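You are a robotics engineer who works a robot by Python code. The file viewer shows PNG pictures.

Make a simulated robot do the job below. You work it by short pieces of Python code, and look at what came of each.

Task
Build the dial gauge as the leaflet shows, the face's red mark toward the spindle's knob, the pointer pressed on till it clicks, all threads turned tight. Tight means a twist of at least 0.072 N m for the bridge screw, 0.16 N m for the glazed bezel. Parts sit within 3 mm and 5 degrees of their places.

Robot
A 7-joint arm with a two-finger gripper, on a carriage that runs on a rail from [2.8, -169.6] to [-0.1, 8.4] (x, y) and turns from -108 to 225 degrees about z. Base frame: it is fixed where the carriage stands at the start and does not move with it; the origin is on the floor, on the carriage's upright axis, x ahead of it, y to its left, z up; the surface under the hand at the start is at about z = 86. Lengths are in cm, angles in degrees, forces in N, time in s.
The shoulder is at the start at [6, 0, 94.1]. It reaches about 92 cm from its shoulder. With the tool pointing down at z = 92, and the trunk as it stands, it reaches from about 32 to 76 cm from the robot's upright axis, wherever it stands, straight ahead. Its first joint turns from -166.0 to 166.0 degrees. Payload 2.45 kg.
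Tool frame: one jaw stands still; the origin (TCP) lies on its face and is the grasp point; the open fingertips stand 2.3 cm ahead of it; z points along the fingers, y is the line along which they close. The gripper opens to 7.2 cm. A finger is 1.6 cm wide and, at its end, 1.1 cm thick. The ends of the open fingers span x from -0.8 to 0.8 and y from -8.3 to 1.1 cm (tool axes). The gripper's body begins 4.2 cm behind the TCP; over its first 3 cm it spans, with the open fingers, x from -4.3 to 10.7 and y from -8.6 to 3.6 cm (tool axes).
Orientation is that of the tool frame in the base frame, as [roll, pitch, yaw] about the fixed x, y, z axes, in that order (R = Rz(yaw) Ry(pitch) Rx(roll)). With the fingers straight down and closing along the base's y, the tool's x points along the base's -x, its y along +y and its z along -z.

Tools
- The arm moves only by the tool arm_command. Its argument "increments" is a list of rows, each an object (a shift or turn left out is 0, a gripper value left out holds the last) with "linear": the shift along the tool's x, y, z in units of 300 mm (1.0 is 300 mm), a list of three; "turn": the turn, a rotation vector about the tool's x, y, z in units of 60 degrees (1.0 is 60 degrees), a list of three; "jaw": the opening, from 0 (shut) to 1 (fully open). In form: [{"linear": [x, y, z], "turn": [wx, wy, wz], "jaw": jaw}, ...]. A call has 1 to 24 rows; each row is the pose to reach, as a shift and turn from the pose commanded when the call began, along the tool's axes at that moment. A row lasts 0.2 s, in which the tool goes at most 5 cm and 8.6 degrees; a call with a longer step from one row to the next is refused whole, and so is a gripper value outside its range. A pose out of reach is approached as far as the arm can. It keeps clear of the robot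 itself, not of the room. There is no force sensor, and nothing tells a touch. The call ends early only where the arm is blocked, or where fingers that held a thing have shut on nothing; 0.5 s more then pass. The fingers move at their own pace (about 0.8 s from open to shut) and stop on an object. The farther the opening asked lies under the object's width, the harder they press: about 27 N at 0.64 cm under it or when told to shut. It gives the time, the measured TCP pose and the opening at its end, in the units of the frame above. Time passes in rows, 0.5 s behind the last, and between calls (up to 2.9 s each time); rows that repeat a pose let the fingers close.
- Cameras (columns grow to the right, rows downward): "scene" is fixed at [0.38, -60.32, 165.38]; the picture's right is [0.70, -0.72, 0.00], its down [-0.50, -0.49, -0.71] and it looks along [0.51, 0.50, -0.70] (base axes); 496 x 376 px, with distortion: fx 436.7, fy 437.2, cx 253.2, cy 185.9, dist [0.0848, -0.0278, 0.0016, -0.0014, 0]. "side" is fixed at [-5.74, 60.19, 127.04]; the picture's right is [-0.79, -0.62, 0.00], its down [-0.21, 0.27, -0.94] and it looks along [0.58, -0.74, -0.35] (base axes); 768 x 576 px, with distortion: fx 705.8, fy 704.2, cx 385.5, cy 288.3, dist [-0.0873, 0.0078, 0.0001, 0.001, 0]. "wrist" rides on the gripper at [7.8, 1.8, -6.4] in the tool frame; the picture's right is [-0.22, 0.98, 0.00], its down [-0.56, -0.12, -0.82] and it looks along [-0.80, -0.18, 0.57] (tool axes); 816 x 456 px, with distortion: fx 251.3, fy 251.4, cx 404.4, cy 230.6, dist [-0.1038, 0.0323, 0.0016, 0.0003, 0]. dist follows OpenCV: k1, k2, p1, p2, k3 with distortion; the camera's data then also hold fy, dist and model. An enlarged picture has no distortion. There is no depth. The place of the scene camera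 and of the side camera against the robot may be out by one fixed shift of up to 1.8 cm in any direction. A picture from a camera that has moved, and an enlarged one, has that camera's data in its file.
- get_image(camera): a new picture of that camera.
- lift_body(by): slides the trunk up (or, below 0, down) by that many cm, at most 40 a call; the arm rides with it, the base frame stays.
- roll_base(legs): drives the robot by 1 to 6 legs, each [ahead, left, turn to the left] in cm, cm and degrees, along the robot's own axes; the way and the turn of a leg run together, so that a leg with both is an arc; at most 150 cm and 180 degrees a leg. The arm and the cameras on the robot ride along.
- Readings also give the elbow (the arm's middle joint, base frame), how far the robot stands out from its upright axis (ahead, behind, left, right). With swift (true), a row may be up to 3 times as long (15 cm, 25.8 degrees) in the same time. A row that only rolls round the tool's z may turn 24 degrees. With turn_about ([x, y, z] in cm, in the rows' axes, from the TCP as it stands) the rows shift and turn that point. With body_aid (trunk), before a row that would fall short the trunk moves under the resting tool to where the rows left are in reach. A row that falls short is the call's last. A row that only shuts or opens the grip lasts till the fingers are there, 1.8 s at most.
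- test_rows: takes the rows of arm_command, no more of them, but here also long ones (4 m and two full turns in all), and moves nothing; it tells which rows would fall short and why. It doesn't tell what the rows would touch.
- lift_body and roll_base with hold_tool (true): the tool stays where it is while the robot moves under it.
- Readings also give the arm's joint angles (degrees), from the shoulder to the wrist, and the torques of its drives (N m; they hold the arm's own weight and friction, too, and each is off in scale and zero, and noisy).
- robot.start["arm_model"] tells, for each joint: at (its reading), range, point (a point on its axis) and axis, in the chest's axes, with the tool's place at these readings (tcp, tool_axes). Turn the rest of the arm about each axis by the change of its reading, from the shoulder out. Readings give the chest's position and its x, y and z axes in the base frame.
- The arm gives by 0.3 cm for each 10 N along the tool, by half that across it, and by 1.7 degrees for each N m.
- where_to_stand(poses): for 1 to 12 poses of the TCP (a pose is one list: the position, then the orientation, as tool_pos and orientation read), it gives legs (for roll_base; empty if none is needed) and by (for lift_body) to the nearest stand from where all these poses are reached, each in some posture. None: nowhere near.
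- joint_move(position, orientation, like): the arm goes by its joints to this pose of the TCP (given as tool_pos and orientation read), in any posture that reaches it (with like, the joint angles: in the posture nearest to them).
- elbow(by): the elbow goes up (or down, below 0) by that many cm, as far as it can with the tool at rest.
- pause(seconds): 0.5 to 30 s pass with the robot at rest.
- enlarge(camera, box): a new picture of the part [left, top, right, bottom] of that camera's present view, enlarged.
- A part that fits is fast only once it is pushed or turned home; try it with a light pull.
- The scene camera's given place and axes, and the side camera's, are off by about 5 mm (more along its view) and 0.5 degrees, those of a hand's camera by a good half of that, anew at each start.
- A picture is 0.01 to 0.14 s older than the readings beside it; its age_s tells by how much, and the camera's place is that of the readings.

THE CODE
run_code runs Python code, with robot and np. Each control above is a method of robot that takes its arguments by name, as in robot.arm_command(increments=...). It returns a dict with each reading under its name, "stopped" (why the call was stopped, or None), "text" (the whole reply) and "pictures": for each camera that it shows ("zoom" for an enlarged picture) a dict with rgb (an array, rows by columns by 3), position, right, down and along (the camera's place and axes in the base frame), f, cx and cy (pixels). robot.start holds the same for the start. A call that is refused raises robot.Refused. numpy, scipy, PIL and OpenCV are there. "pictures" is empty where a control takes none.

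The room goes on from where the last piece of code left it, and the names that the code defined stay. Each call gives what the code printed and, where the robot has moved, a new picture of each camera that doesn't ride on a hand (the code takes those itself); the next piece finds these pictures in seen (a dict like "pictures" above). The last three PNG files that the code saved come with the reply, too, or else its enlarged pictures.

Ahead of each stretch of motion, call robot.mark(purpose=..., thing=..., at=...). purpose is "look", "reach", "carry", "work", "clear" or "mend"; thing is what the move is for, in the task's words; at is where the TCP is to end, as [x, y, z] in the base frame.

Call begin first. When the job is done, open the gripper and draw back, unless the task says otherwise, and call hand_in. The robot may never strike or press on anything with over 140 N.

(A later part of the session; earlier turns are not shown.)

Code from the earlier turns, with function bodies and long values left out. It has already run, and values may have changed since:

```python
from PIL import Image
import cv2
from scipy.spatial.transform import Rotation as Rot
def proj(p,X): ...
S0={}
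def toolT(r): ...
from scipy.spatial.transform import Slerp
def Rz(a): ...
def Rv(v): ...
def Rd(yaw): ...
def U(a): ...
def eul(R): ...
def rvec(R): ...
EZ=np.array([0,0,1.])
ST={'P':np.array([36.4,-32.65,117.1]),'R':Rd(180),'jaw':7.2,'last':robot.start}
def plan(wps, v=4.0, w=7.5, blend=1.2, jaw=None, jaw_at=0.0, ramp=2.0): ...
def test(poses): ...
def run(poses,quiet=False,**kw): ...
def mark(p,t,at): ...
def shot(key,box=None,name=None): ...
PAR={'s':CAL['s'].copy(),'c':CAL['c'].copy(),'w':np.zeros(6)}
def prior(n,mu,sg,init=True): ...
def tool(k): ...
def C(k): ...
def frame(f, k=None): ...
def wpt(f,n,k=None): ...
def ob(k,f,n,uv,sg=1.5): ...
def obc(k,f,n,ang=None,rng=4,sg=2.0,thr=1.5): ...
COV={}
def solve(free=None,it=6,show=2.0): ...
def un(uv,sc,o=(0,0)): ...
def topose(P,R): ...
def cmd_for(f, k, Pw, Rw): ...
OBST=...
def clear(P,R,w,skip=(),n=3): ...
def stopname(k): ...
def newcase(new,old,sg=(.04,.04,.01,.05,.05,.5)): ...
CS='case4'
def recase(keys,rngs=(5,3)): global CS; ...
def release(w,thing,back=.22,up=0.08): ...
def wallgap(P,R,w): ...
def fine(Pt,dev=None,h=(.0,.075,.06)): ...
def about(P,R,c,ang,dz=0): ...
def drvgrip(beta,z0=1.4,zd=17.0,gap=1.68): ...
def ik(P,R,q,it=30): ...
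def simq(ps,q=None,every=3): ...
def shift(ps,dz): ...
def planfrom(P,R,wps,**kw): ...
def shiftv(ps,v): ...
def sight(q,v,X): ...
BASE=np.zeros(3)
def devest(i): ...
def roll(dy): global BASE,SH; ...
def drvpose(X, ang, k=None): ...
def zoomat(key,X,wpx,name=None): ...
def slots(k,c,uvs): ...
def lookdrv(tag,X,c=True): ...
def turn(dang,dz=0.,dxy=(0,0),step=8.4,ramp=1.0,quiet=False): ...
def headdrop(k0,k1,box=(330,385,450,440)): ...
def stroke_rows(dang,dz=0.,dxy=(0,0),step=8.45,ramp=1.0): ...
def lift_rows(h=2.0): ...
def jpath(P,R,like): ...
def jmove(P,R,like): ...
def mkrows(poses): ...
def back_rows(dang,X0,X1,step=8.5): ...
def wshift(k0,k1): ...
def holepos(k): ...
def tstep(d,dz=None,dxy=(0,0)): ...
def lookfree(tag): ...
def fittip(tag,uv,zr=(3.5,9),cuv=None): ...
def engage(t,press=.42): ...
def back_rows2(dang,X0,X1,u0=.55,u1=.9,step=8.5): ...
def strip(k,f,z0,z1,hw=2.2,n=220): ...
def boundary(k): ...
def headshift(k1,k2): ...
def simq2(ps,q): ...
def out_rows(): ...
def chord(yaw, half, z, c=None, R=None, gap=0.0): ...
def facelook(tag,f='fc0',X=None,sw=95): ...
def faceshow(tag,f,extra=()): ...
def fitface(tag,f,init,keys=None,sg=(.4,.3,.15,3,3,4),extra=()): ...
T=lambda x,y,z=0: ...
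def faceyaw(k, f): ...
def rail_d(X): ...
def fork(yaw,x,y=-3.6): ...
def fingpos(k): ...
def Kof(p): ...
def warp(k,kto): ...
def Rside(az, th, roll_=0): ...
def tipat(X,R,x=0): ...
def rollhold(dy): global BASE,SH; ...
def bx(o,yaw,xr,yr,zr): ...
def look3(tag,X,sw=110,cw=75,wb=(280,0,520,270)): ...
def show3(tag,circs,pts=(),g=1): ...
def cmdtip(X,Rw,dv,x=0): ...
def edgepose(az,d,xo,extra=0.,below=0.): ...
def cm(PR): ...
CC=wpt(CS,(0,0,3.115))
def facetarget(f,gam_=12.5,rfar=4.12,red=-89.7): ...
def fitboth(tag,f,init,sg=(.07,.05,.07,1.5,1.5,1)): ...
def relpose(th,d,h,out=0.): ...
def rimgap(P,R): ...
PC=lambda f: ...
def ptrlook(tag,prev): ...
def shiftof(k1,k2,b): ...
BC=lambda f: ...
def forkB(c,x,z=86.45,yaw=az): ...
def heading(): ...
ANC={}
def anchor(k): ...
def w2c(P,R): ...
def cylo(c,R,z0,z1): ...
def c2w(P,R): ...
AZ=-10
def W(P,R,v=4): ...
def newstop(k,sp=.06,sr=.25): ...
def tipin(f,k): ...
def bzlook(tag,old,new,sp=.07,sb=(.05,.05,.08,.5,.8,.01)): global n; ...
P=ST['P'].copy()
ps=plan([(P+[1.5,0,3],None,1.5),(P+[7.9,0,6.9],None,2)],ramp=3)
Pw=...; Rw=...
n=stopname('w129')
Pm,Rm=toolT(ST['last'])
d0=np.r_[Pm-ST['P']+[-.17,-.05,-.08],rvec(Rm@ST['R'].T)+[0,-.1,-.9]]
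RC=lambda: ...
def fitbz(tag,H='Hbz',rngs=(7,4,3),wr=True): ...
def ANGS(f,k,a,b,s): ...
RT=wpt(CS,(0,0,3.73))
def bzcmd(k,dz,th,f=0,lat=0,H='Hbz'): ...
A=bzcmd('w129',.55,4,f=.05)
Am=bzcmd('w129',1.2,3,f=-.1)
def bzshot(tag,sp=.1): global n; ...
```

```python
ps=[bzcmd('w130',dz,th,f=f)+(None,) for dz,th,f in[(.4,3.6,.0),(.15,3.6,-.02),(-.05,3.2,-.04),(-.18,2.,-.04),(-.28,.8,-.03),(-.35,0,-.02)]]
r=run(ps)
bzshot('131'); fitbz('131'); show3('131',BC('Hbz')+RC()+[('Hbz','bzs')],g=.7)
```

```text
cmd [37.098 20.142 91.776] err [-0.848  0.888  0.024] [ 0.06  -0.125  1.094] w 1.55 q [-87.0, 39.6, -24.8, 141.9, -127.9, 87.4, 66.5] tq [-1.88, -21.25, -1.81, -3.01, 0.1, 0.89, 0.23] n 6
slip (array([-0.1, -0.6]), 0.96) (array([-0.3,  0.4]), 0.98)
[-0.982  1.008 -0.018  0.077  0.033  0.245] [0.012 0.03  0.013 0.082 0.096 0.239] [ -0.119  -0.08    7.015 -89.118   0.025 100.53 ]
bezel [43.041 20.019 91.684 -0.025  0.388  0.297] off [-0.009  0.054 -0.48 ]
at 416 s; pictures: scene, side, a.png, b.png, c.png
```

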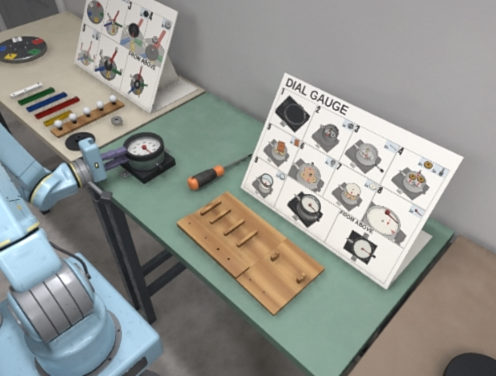

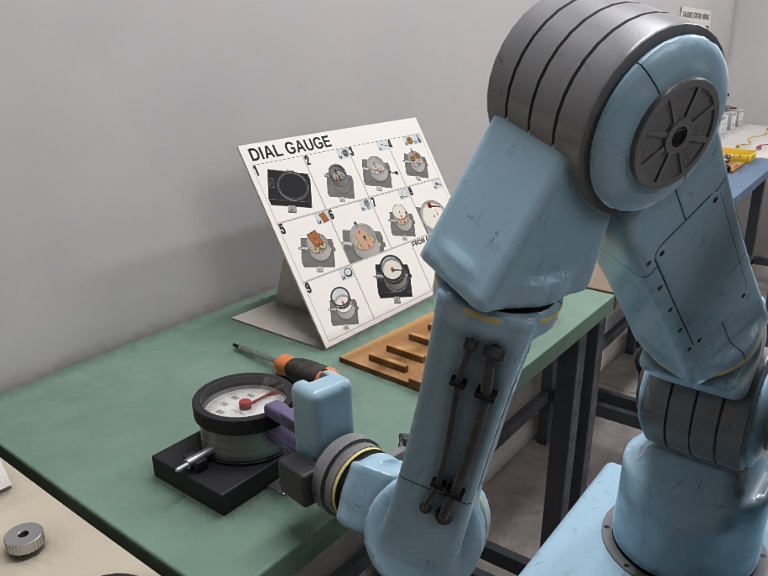

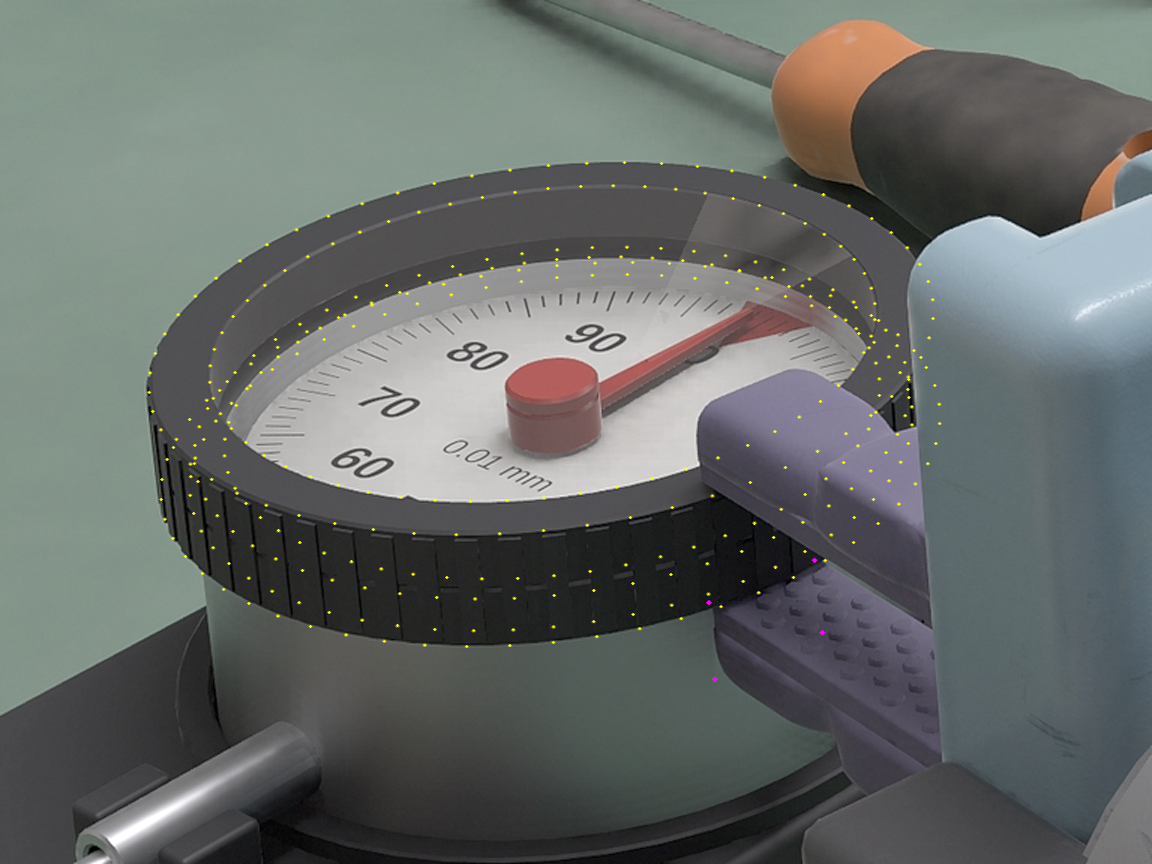

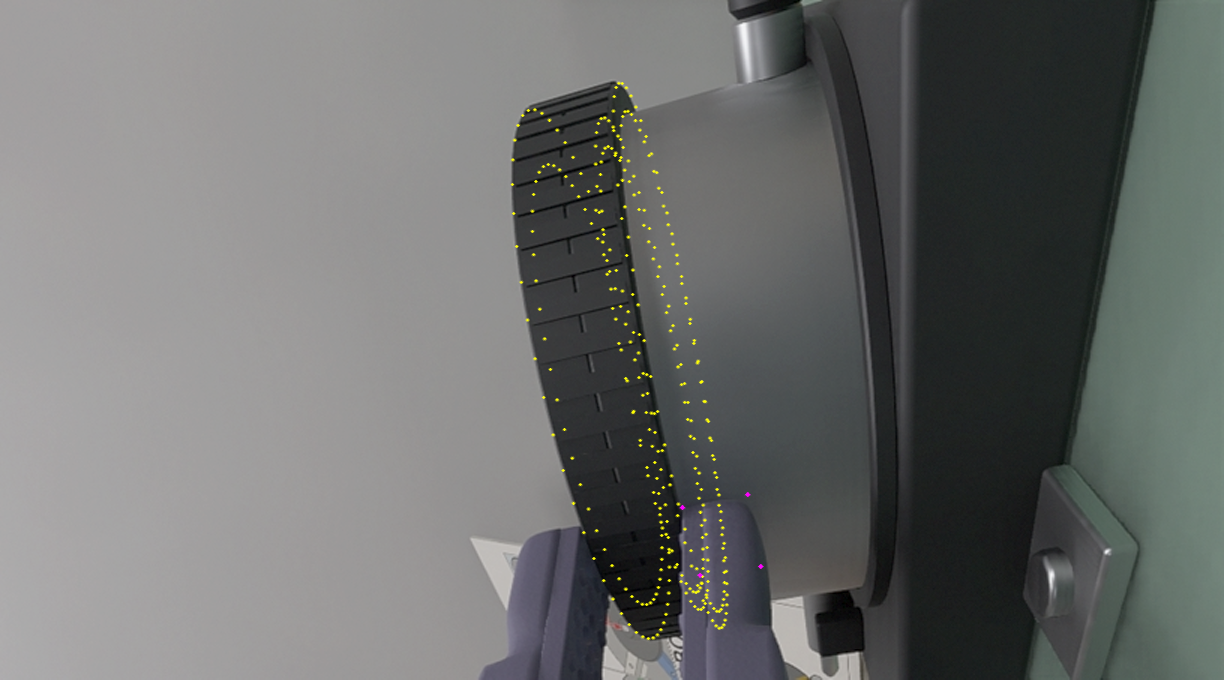

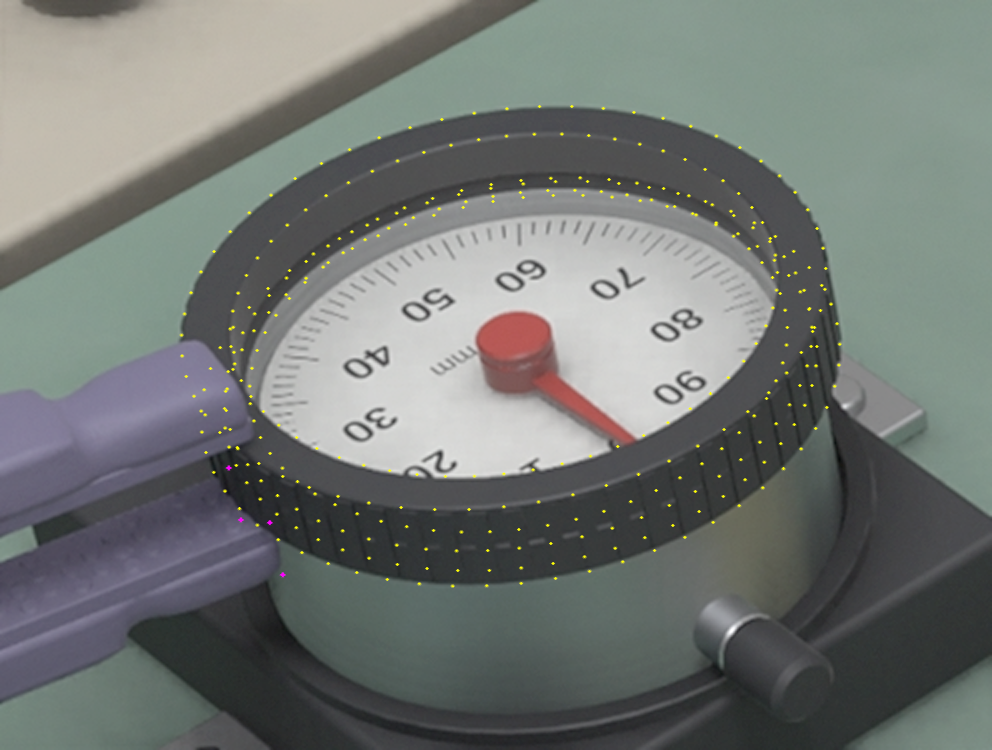

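```python
print([j['range'] for j in robot.start['arm_model']['joints']] if 'joints' in robot.start['arm_model'] else robot.start['arm_model'])
anchor('w131'); ANC['dR']=Rv([.08,-.1,.25])
def c2w(P,R): return ANC['Pw']+Rz(ANC['h'])@(P-ANC['Pc']),ANC['dR']@R
def W(P,R,v=4): return w2c(P,R)+(v,)
BZC=frame('Hbz','w131')[0].copy(); OBST['bezel']=cylo(BZC,5.06,91.3,93.3)
def press(yaw,ztip,c=None):
    c=BZC if c is None else c; R=Rd(yaw); P=c-R@np.array([0,-3.6,0]); P[2]=ztip+2.3; return P,R
P0,R0=c2w(ST['P'],ST['R'])
for yw in(-100,-30,20,50):
    H=press(yw,94.3); sl=Slerp([0,1],Rot.from_matrix([R0,H[1]]))
    wps=[W(P0+[0,0,-.4],R0,.3),W(P0-U(AZ)*1.5+[0,0,-.4],R0,.8),W(P0-U(AZ)*1.6+[0,0,4.5],sl(.15).as_matrix(),2),W(H[0]+[0,0,2],sl(.88).as_matrix(),3),W(H[0],H[1],1)]
    ps=plan(wps,w=8,jaw=7.2,ramp=1.5)
    Q=simq2([(P-BASE,R,j) for P,R,j in ps],np.array(ST['last']['joint angles']))
    print(yw,len(ps),np.round(Q[-1]),np.round(Q.min(0)),np.round(Q.max(0)),np.round(np.abs(np.diff(Q,axis=0)).max(0)))
    print([clear(*c2w(P,R),7.2,skip=('case',),n=1)[0] for P,R,_ in ps[2::2]])
```

```text
{'at': [52.62, 11.9, 7.21, 80.94, -34.87, 105.62, -78.86], 'range': [[-164.0, 164.0], [-84.0, 118.0], [-147.0, 147.0], [2.0, 147.0], [-164.0, 164.0], [-164.0, 164.0], [-172.0, 172.0]], 'point': [[6.0, 0.0, -16.84], [6.0, 0.0, 0.0], [7.52, -1.99, 11.91], [13.72, -9.31, 38.93], [21.04, -16.9, 42.26], [36.48, -32.6, 41.2], [36.48, -32.6, 34.2]], 'axis': [[0.0, 0.0, -1.0], [0.7946, 0.6071, 0.0], [0.1252, -0.1639, 0.9785], [0.7137, 0.6999, 0.0259], [0.7003, -0.7123, -0.048], [0.8498, 0.167, -0.4999], [0.0003, 0.0, -1.0]], 'slides': [False, False, False, False, False, False, False], 'tcp': [36.48, -32.6, 23.04], 'tool_axes': [[-1.0, 0.0004, -0.0003], [0.0004, 1.0, 0.0], [0.0003, 0.0, -1.0]]}
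-100 18 [-44.  16.  -9. 113. -13.  60. -63.] [ -88.   10.  -25.  113. -128.   42.  -63.] [-44.  40.  -9. 143. -13.  88.  67.] [ 6.  7.  2.  4. 16.  8. 18.]
[(0.16, 'fix', 'bezel'), (1.15, 'fix', 'bezel'), (1.69, 'fix', 'bezel'), (1.62, 'fix', 'bezel'), (1.69, 'fix', 'bezel'), (2.16, 'fix', 'bezel'), (2.4, 'fix', 'bezel'), (1.21, 'fix', 'bezel')]
-30 20 [ -43.   15.  -14.  114.  -11.   60. -140.] [ -88.    5.  -31.  114. -129.   19. -140.] [-43.  40. -14. 146. -11.  88.  67.] [10.  6.  7.  4. 32. 11. 39.]
[(0.12, 'fix', 'bezel'), (1.11, 'fix', 'bezel'), (1.54, 'fix', 'bezel'), (1.39, 'fix', 'bezel'), (1.39, 'fix', 'bezel'), (1.71, 'fix', 'bezel'), (2.2, 'fix', 'bezel'), (2.29, 'fix', 'bezel'), (1.19, 'fix', 'bezel')]
20 22 [ -29.   18.   -0.  109. -163.  -62.   25.] [ -90.    5.  -36.  109. -169.  -62.   25.] [ -28.   40.   -0.  150. -127.   88.   67.] [24.  7. 23.  5.  7. 12.  6.]
[(0.39, 'fix', 'bezel'), (1.17, 'fix', 'bezel'), (1.77, 'fix', 'bezel'), (1.27, 'fix', 'bezel'), (1.36, 'fix', 'bezel'), (1.55, 'fix', 'bezel'), (1.83, 'fix', 'bezel'), (2.22, 'fix', 'bezel'), (2.58, 'fix', 'bezel'), (1.28, 'fix', 'bezel')]
50 25 [ -49.   22.  -26.  106. -366.   64.  131.] [ -91.    6.  -38.  106. -366.   14.   41.] [ -43.   40.  -16.  152. -127.   88.  145.] [13.  5. 11.  5. 46. 10. 39.]
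[(0.23, 'fix', 'bezel'), (1.16, 'fix', 'bezel'), (1.58, 'fix', 'bezel'), (1.41, 'fix', 'bezel'), (1.39, 'fix', 'bezel'), (1.5, 'fix', 'bezel'), (1.67, 'fix', 'bezel'), (1.92, 'fix', 'bezel'), (2.24, 'fix', 'bezel'), (2.61, 'fix', 'bezel'), (1.76, 'fix', 'bezel'), (1.0, 'fix', 'bezel')]
at 416 s; pictures: none, as the robot has not moved
```

```python
YW=-60
H=press(YW,94.3); Rm_=Rz(10)@Rside(AZ,65); sl=Slerp([0,1],Rot.from_matrix([R0,Rm_])); sl2=Slerp([0,1],Rot.from_matrix([Rm_,H[1]]))
Pa=P0-U(AZ)*1.7+[0,0,4.8]; Pb=H[0]+[0,0,1.8]
wps=[W(P0+[0,0,-.45],R0,.25),W(P0-U(AZ)*1.6+[0,0,-.45],R0,.8),W(Pa,sl(.22).as_matrix(),2),W(Pa*.4+Pb*.6+[0,0,1],Rm_,3),W(Pb,sl2(.85).as_matrix(),3),W(H[0],H[1],1)]
ps=[(ST['P'],ST['R'],2.2)]+plan(wps,w=7,jaw=7.2,ramp=1.5)
Q=simq2([(P-BASE,R,j) for P,R,j in ps],np.array(ST['last']['joint angles']))
print(len(ps),np.round(Q[-1]),np.round(Q.min(0)),np.round(Q.max(0)),np.round(np.abs(np.diff(Q,axis=0)).max(0)))
OBST['bezel']=cylo(BZC,5.06,91.55,93.3)
cl=[clear(*c2w(P,R),7.2,skip=('case',),n=1)[0] for P,R,_ in ps]; print(cl)
t=test(ps); print(t)
if t.startswith('every') and min(c[0] for c in cl[5:])>.8:
    mark('clear','glazed bezel',H[0]); r=run(ps)
    zoomat('s132',CC+[-.5,0,.5],150); zoomat('c132',CC+[-.5,0,.5],62); shot('w132',[170,60,570,330])
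    n=newstop('w132',.2,.4); prior('bzA',np.r_[BZC,0,0,.3],[.1,.1,.2,.5,.5,.01])
    def fitw(tag,f,rngs=(7,4,3)):
        for rng in rngs:
            for k,s in(('s',1),('c',.7)):
                for c in('bzo','bzi'): obc(k+tag,f,c,ang=np.arange(0,360,5.),rng=rng*s)
            obc('s'+tag,f,'bzb',ang=ANGS(f,None,80,205,4),rng=rng); obc('c'+tag,f,'bzb',ang=ANGS(f,None,185,300,4),rng=rng*.7); solve([f],show=3)
        print(f,PAR[f])
    fitw('132','bzA'); show3('132',BC('bzA'),pts=[('T','opA'),('T','opB')],g=.7)
```

```text
23 [ -43.   15.  -12.  115.  -12.   59. -106.] [ -88.    6.  -25.  115. -128.   36. -106.] [-43.  40. -12. 143. -12.  88.  67.] [ 5.  7.  2.  3. 17.  8. 19.]
[(-0.16, 'fix', 'bezel'), (-0.1, 'fix', 'bezel'), (0.1, 'fix', 'bezel'), (0.25, 'fix', 'bezel'), (0.71, 'fix', 'bezel'), (1.17, 'fix', 'bezel'), (1.35, 'fix', 'bezel'), (1.77, 'fix', 'bezel'), (2.16, 'fix', 'bezel'), (2.11, 'fix', 'bezel'), (2.08, 'fix', 'bezel'), (2.12, 'fix', 'bezel'), (2.23, 'fix', 'bezel'), (2.41, 'fix', 'bezel'), (2.63, 'fix', 'bezel'), (2.73, 'fix', 'bezel'), (2.7, 'fix', 'bezel'), (2.68, 'fix', 'bezel'), (2.68, 'fix', 'bezel'), (2.58, 'fix', 'bezel'), (2.0, 'fix', 'bezel'), (1.27, 'fix', 'bezel'), (1.0, 'fix', 'bezel')]
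every row is in reach
cmd [40.846 17.135 96.618] err [-0.796  1.095  0.072] [0.34  0.052 1.05 ] w 7.18 q [-41.6, 14.8, -9.5, 115.0, -12.5, 59.0, -105.1] tq [-1.3, -18.61, 1.37, -11.67, -0.13, -0.26, 0.29] n 23
bzA [43.027 20.014 91.665 -0.034  0.008  0.3  ]
at 421 s; pictures: scene, side, a.png, b.png, c.png
```

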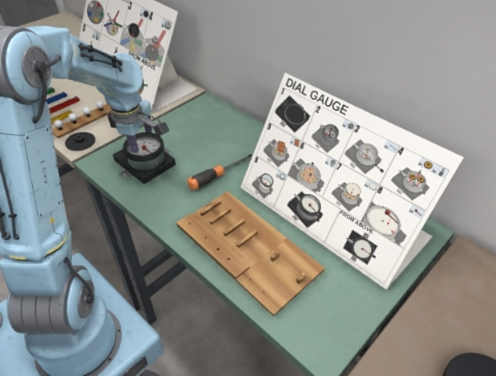

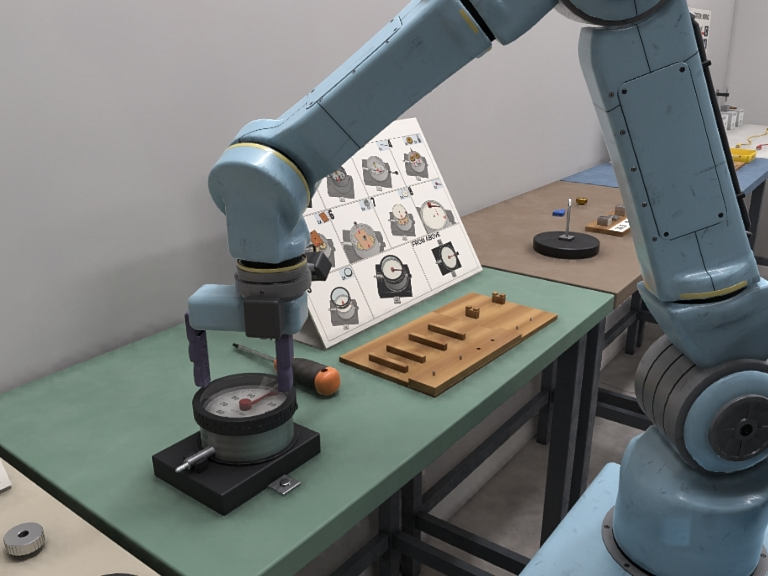

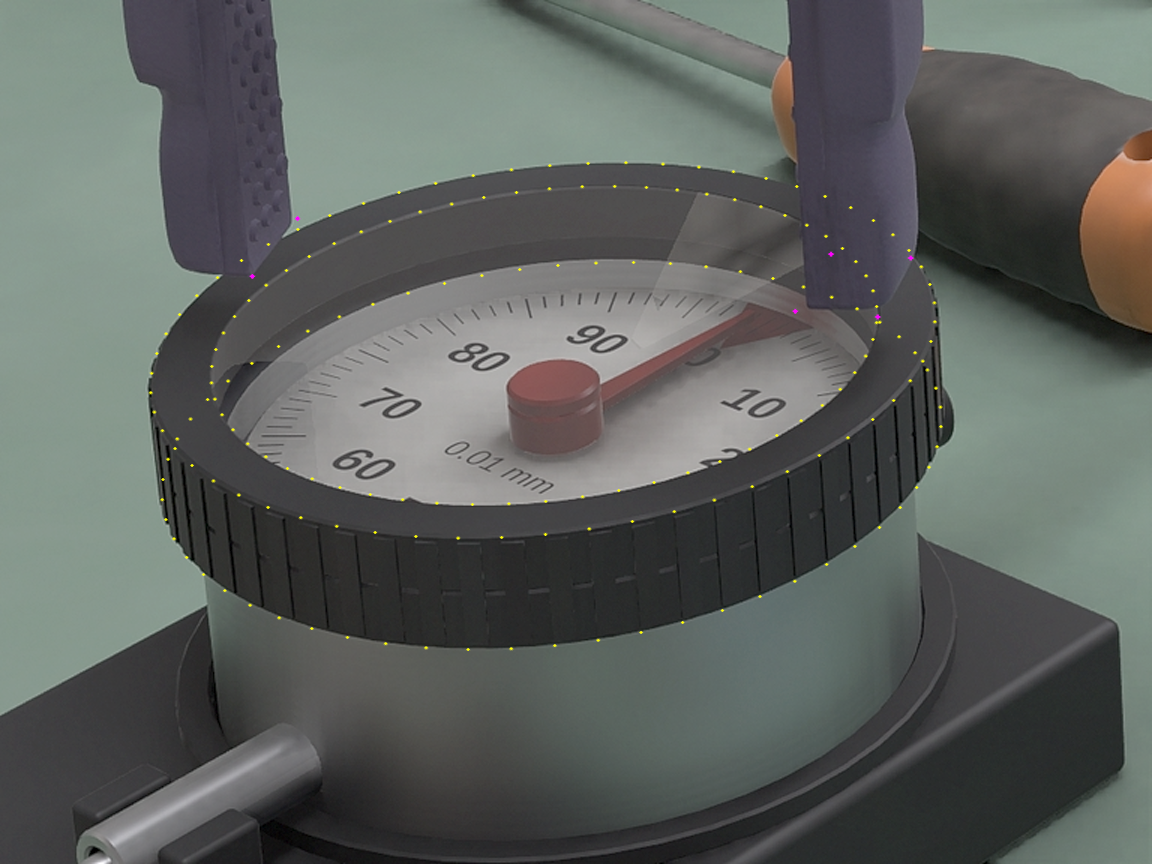

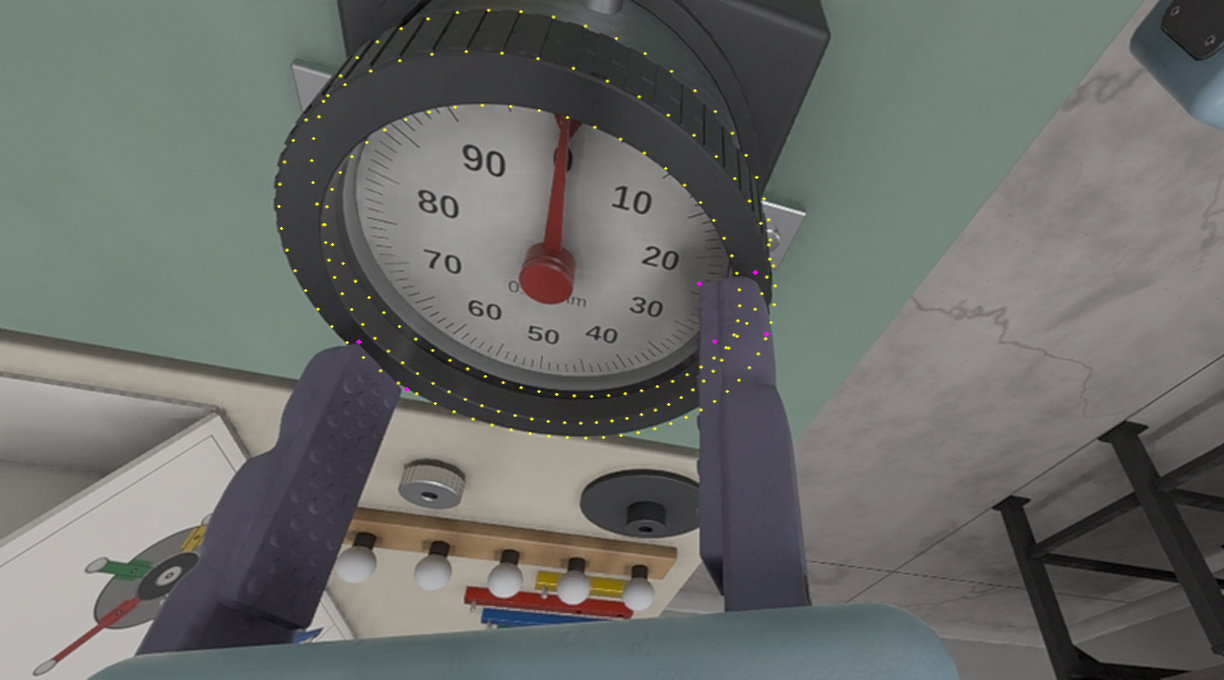

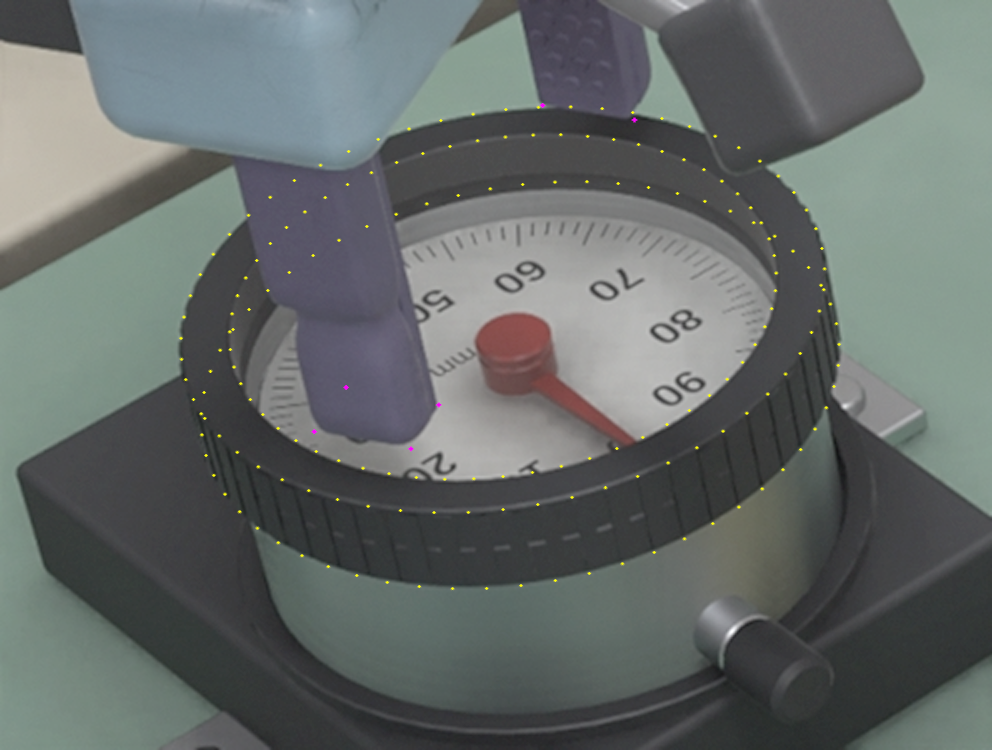

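```python
for rng in(6,3):
    for c in('bzo','bzi'): obc('w132','bzA',c,ang=np.arange(0,360,5.),rng=rng)
    solve([n]); 
ob('s132','T','opB',un((249,275),1.5),sg=2); ob('s132','T','opA',un((292,222),1.5),sg=2); ob('s132','T','fixB',un((805,305),1.5),sg=3); solve([n])
print(PAR[n],COV[n],wpt('T',(0,-3.6,2.3),'w132'),eul(tool('w132')[1]))
def strip(k,f,a0,a1,z=(.2,1.4),R=5.03):
    P,_=frame(f); an=np.arange(a0,a1,.1); zs=np.linspace(*z,30)
    X=P+np.stack([R*np.cos(np.radians(an))[None]+0*zs[:,None],R*np.sin(np.radians(an))[None]+0*zs[:,None],zs[:,None]+0*an[None]],-1)
    uv=proj(C(k),X.reshape(-1,3)).reshape(30,-1,2).astype(np.float32)
    return an,cv2.remap(S0[k]['rgb'].astype(np.float32).mean(2),uv[...,0],uv[...,1],cv2.INTER_CUBIC)
def ribs(k,f,a0,a1,N=None):
    an,g=strip(k,f,a0,a1); p=g.mean(0); p=p-cv2.GaussianBlur(p[None],(0,0),40)[0]; p*=np.hanning(len(p))
    if N is None:
        Ns=np.arange(20,110,.5); a=[abs((p*np.exp(-1j*np.radians(an)*m)).sum()) for m in Ns]; return Ns[np.argsort(a)[::-1][:4]]
    c=(p*np.exp(-1j*np.radians(an)*N)).sum(); return round((-np.degrees(np.angle(-c))/N)%(360/N),2),round(abs(c)/len(p),2)
for k,a in(('s132',(75,125)),('s132',(155,205)),('c132',(255,305))): print(k,ribs(k,'bzA',*a))
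an,g=strip('s132','bzA',70,210,z=(-.2,1.8)); an,g2=strip('c132','bzA',175,315,z=(-.2,1.8))
Image.fromarray(np.clip(cv2.resize(np.vstack([g,g2]),None,fx=1,fy=5)*3,0,255).astype(np.uint8)).save('a.png')
print(ST['last']["joints allow a turn about the tool's z of"])
```

```text
big ('pt', 's132', 'T', 'opB') [2.375 0.259]
big ('pt', 's132', 'T', 'opA') [ 2.983 -1.143]
[-0.989  1.051  0.     0.37   0.038  0.42 ] [0.021 0.024 0.029 0.204 0.208 0.368] [42.964 20.007 94.32 ] [-179.974    0.32   -59.83 ]
s132 [60.  60.5 59.5 61. ]
s132 [59.5 59.  60.  58.5]
c132 [60.  60.5 59.5 61. ]
[360.0, -70.0]
at 421 s; pictures: a.png
```

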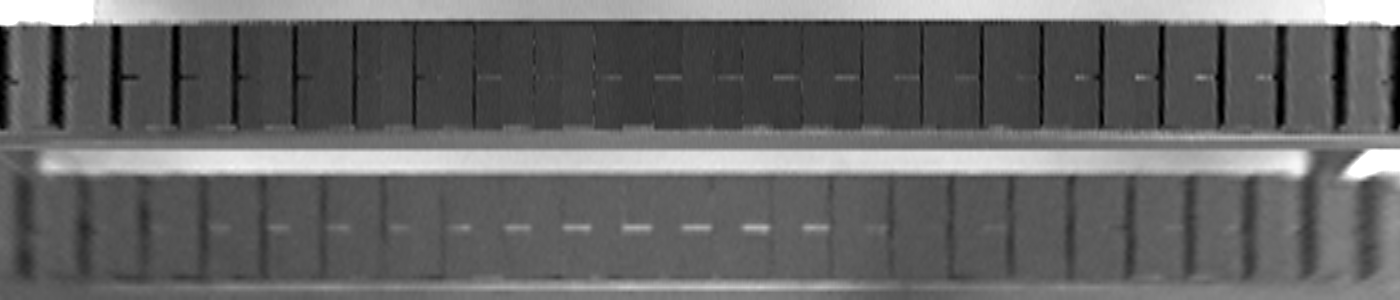

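```python
anchor('w132'); ANC['dR']=Rv([.3,.03,.35]); BZC=PAR['bzA'][:3].copy()
def press(yaw,ztip,tilt=0,lean=0):
    R=Rd(yaw)@Rv([-tilt,0,0]); rad=BZC-np.array(ST['last']['chest position'])-[6,0,0]; az=np.degrees(np.arctan2(rad[1],rad[0]))
    R=Rv(U(az+90)*lean)@R
    return np.r_[BZC[:2],ztip]-R@np.array([0,-3.6,2.3]),R
P,R=press(YW,92.93,.6); print((P+R@[0,-7.2,2.3])[2],(P+R@[0,0,2.3])[2])
RB=lambda tag,f:(ribs('s'+tag,f,75,125,60),ribs('s'+tag,f,160,205,60),ribs('c'+tag,f,262,308,60))
print(RB('132','bzA'))
mark('work','glazed bezel',P)
ps=[w2c(*press(YW,z,t,t*.3))+(None,) for z,t in[(93.9,0),(93.5,0),(93.25,.1),(93.05,.4),(92.93,.6)]]
r=run(ps)
BZN=[ 'bzA']
def turnlook(tag,show=True):
    global n
    zoomat('s'+tag,CC+[-.5,0,.5],150); zoomat('c'+tag,CC+[-.5,0,.5],62); shot('w'+tag,[170,30,570,300])
    n=newstop('w'+tag,.3,.6); f='bzT'+tag; prior(f,PAR[BZN[-1]],[.1,.1,.2,.5,.5,.01]); BZN.append(f); fitw(tag,f)
    zt=wpt('T',(0,-3.6,2.3),'w'+tag)[2]; top=PAR[f][2]+1.6
    if zt<top: PAR[n][2]+=top-zt
    for rng in(8,5,3):
        for c in('bzo','bzi'): obc('w'+tag,f,c,ang=np.arange(0,360,5.),rng=rng)
        solve([n])
    print('dev',PAR[n],'mid',wpt('T',(0,-3.6,2.3),'w'+tag)-wpt(f,(0,0,1.6)),'tips',wpt('T',(0,0,2.3),'w'+tag)[2]-top,wpt('T',(0,-7.2,2.3),'w'+tag)[2]-top); print('ribs',RB(tag,f))
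    if show: show3(tag,BC(f),pts=[('T','opA'),('T','opB')],g=.7)
turnlook('133')
```

```text
92.89230157718151 92.96769842281849
((np.float64(3.76), np.float64(0.81)), (np.float64(5.97), np.float64(0.94)), (np.float64(5.98), np.float64(0.82)))
cmd [40.925 17.178 95.278] err [-0.885  1.062  0.392] [ 0.705 -0.633  1.252] w 7.17 q [-43.9, 15.9, -12.2, 115.7, -10.8, 57.1, -105.7] tq [-0.07, -14.93, 1.2, -7.3, -0.19, 0.25, 0.36] n 5
bzT133 [43.024 20.012 91.662 -0.119  0.125  0.3  ]
dev [-0.933  1.03   0.341  0.583 -0.562  0.341] mid [ 0.081 -0.012  0.049] tips 0.057136218765322155 0.041387954745289335
ribs ((np.float64(3.63), np.float64(0.79)), (np.float64(5.83), np.float64(0.97)), (np.float64(5.99), np.float64(0.8)))
at 423 s; pictures: scene, side, a.png, b.png, c.png
```

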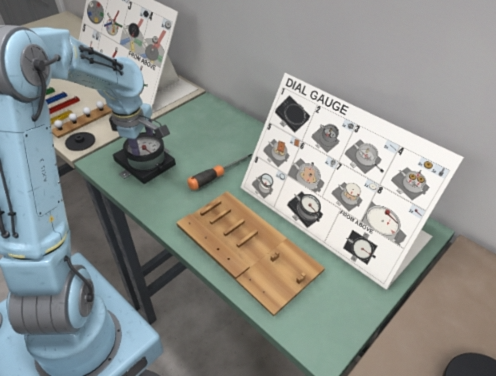

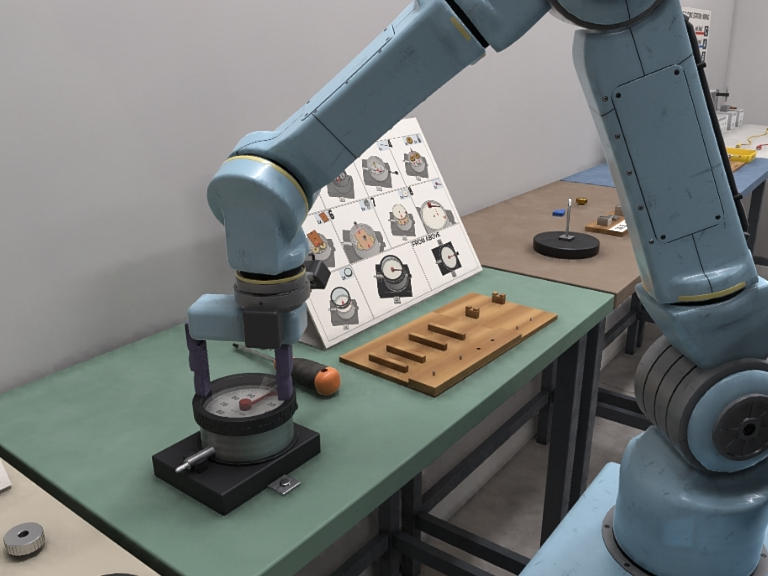

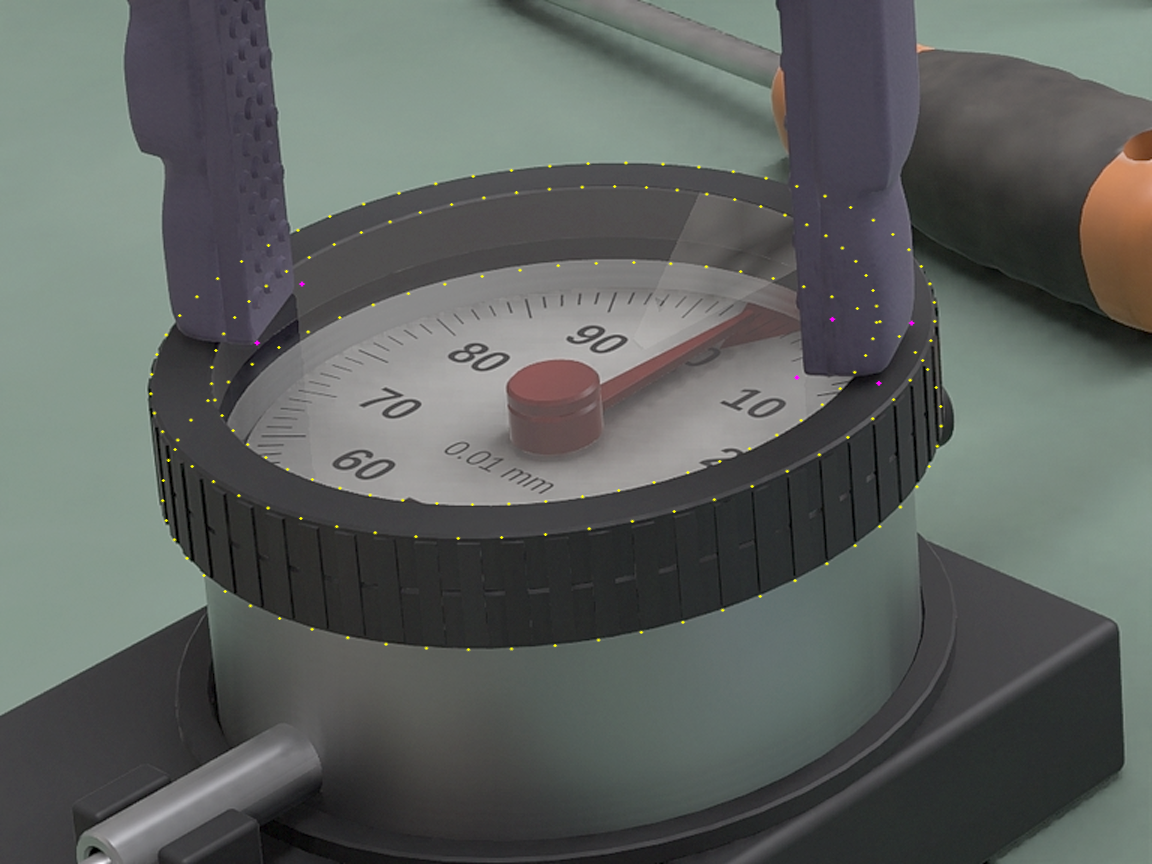

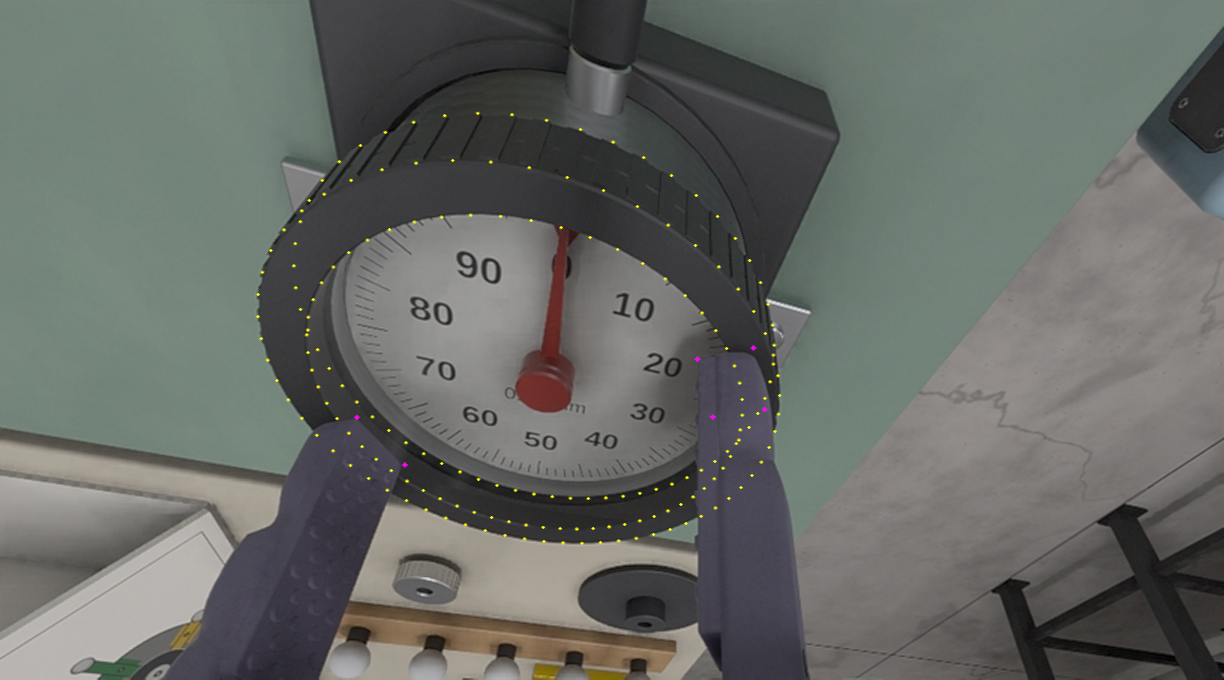

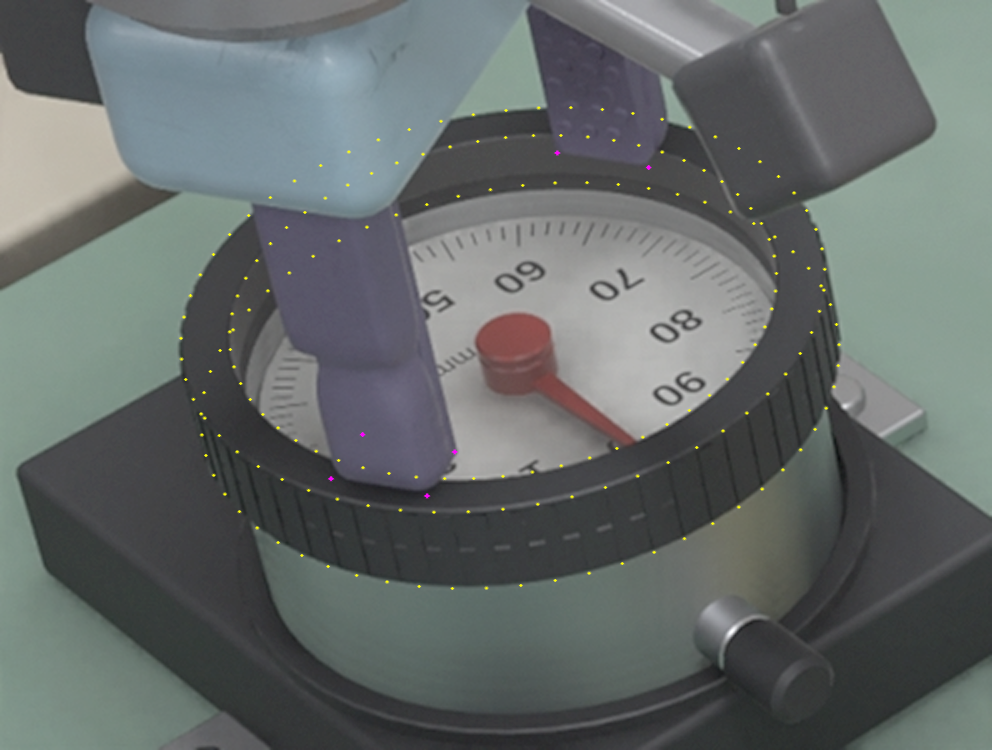

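```python
def turn(y0,y1,z0,z1,t0=.6,t1=.6,step=8.3,ramp=1.5):
    T=abs(y1-y0)/step; N=int(np.ceil(T+ramp)); Wd=N-T; ps=[]
    for i in range(1,N+1):
        s=np.clip(i-np.linspace(0,Wd,21),0,T).mean()/T; t=t0+(t1-t0)*s
        ps.append(w2c(*press(y0+(y1-y0)*s,z0+(z1-z0)*s,t,t*.3))+(None,))
    return ps
mark('work','glazed bezel',press(YW-93,92.87)[0])
r=run(turn(YW,YW-93,92.93,92.87)); YW-=93
turnlook('134')
```

```text
cmd [42.497 22.121 95.206] err [-0.917  1.039  0.424] [-0.131 -0.39   1.252] w 7.17 q [-61.2, 23.0, -30.4, 107.8, -2.4, 62.0, -19.3] tq [-1.36, -16.01, -0.64, -8.38, -0.07, 0.04, 0.31] n 13
bzT134 [43.024 20.018 91.634 -0.012  0.027  0.3  ]
dev [-1.002  1.013  0.352 -0.134 -0.532  0.362] mid [ 0.111 -0.092  0.028] tips 0.024128193015840793 0.032267084924569644
ribs ((np.float64(3.69), np.float64(0.71)), (np.float64(5.82), np.float64(0.98)), (np.float64(0.09), np.float64(0.84)))
at 426 s; pictures: scene, side, a.png, b.png, c.png
```

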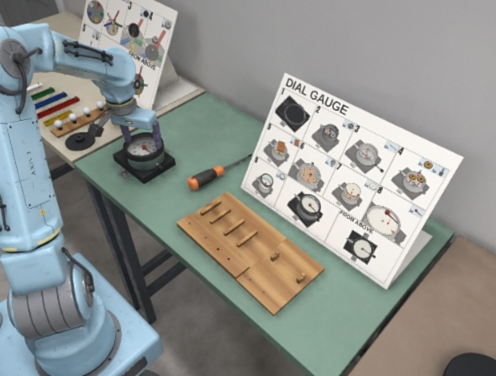

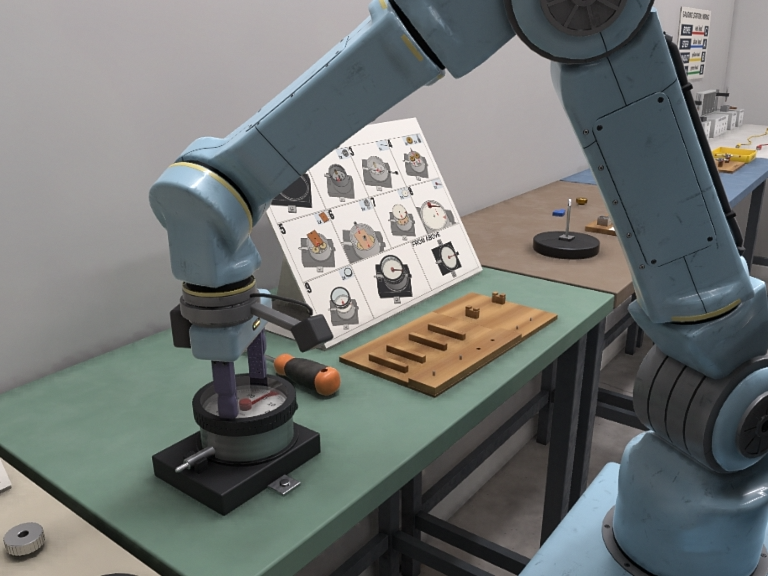

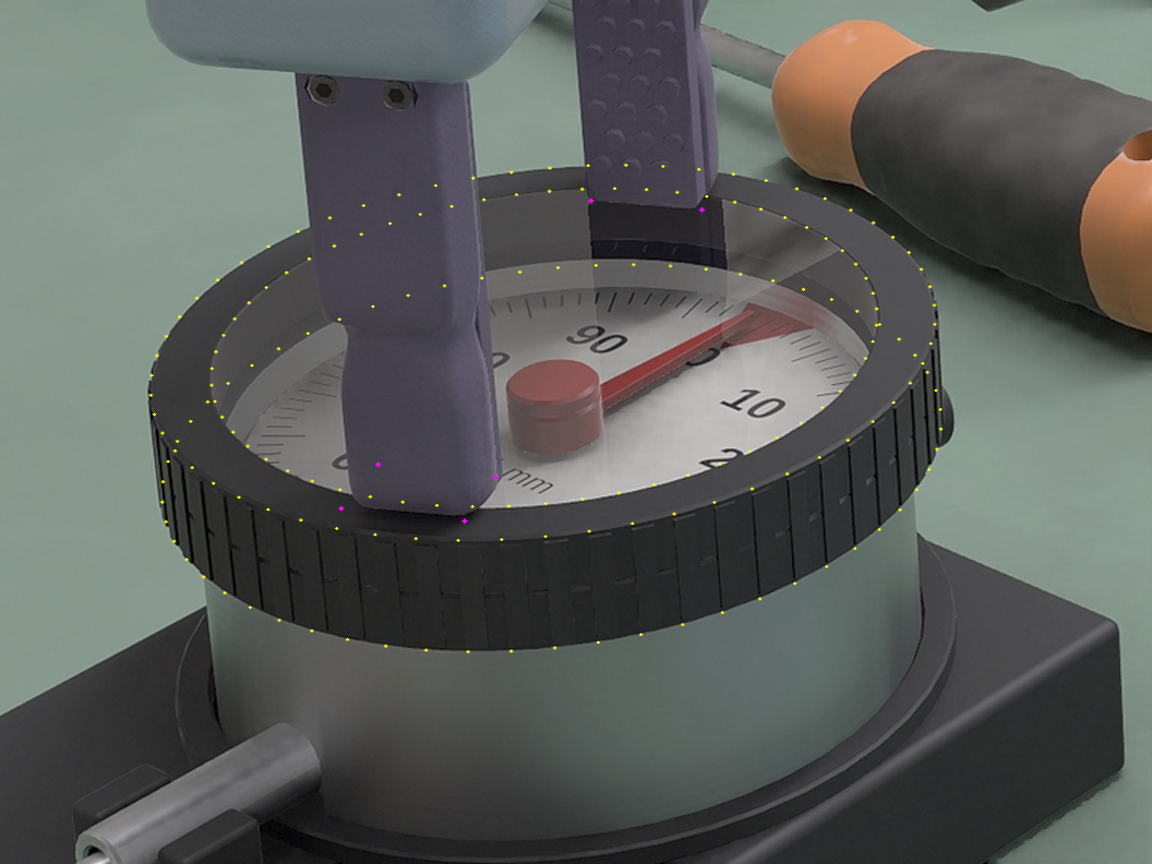

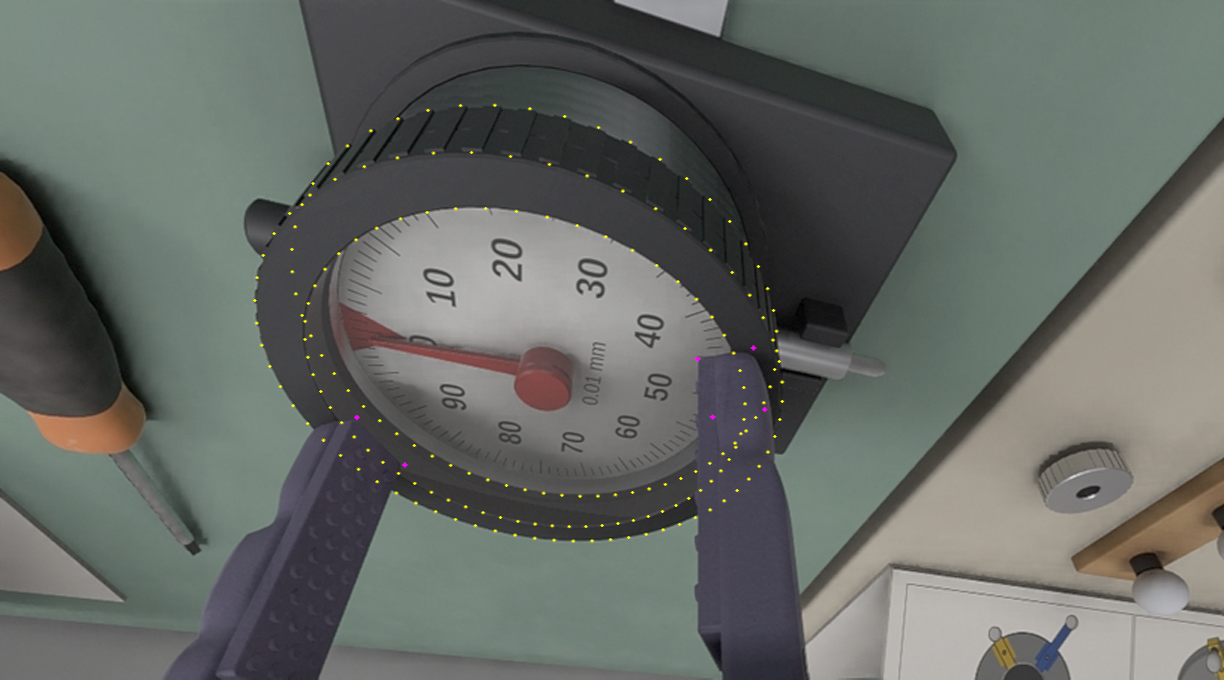

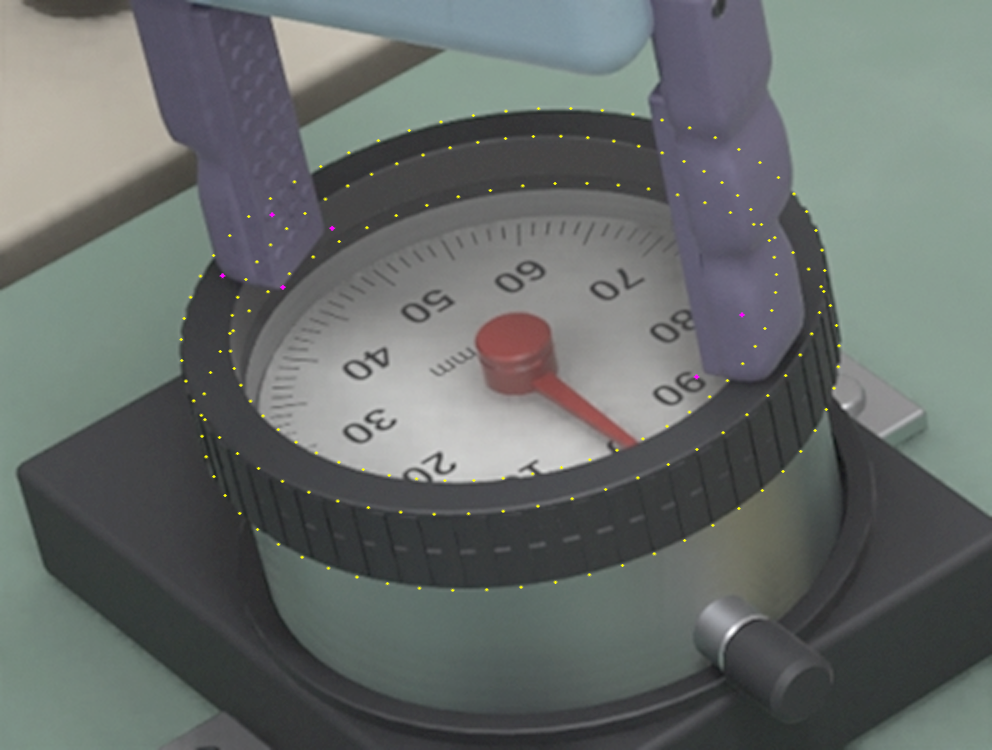

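```python
for b in[(480,300,600,390),(110,320,230,420),(330,235,410,310),(80,490,220,560)]: print(b,shiftof('s132','s133',b),shiftof('s133','s134',b))
for b in[(330,215,410,280),(100,215,160,275),(235,155,285,200)]: print(b,shiftof('c132','c133',b),shiftof('c133','c134',b))
G=[strip(k,'bzA',*a,z=(-.2,1.8))[1] for k,a in[('s132',(70,210)),('s133',(70,210)),('s134',(70,210)),('c132',(175,315)),('c133',(175,315)),('c134',(175,315))]]
Image.fromarray(np.clip(cv2.resize(np.vstack(G),None,fx=1,fy=5)*3,0,255).astype(np.uint8)).save('a.png')
```

```text
(480, 300, 600, 390) (array([-0.2, -0. ]), 1.0) (array([0.4, 1.4]), 0.96)
(110, 320, 230, 420) (array([-0.1,  0.2]), 1.0) (array([-0.4,  0.8]), 0.99)
(330, 235, 410, 310) (array([-0.2,  0.2]), 1.0) (array([-0.3, -0.4]), 0.85)
(80, 490, 220, 560) (array([-0. ,  0.1]), 1.0) (array([-0.7, -0.5]), 0.95)
(330, 215, 410, 280) (array([-0.,  0.]), 1.0) (array([0.3, 1.2]), 0.98)
(100, 215, 160, 275) (array([-0.2, -0.3]), 0.99) (array([0.7, 1.5]), 0.91)
(235, 155, 285, 200) (array([ 0.1, -0.1]), 1.0) (array([ 0.5, -1. ]), 0.93)
at 426 s; pictures: a.png
```

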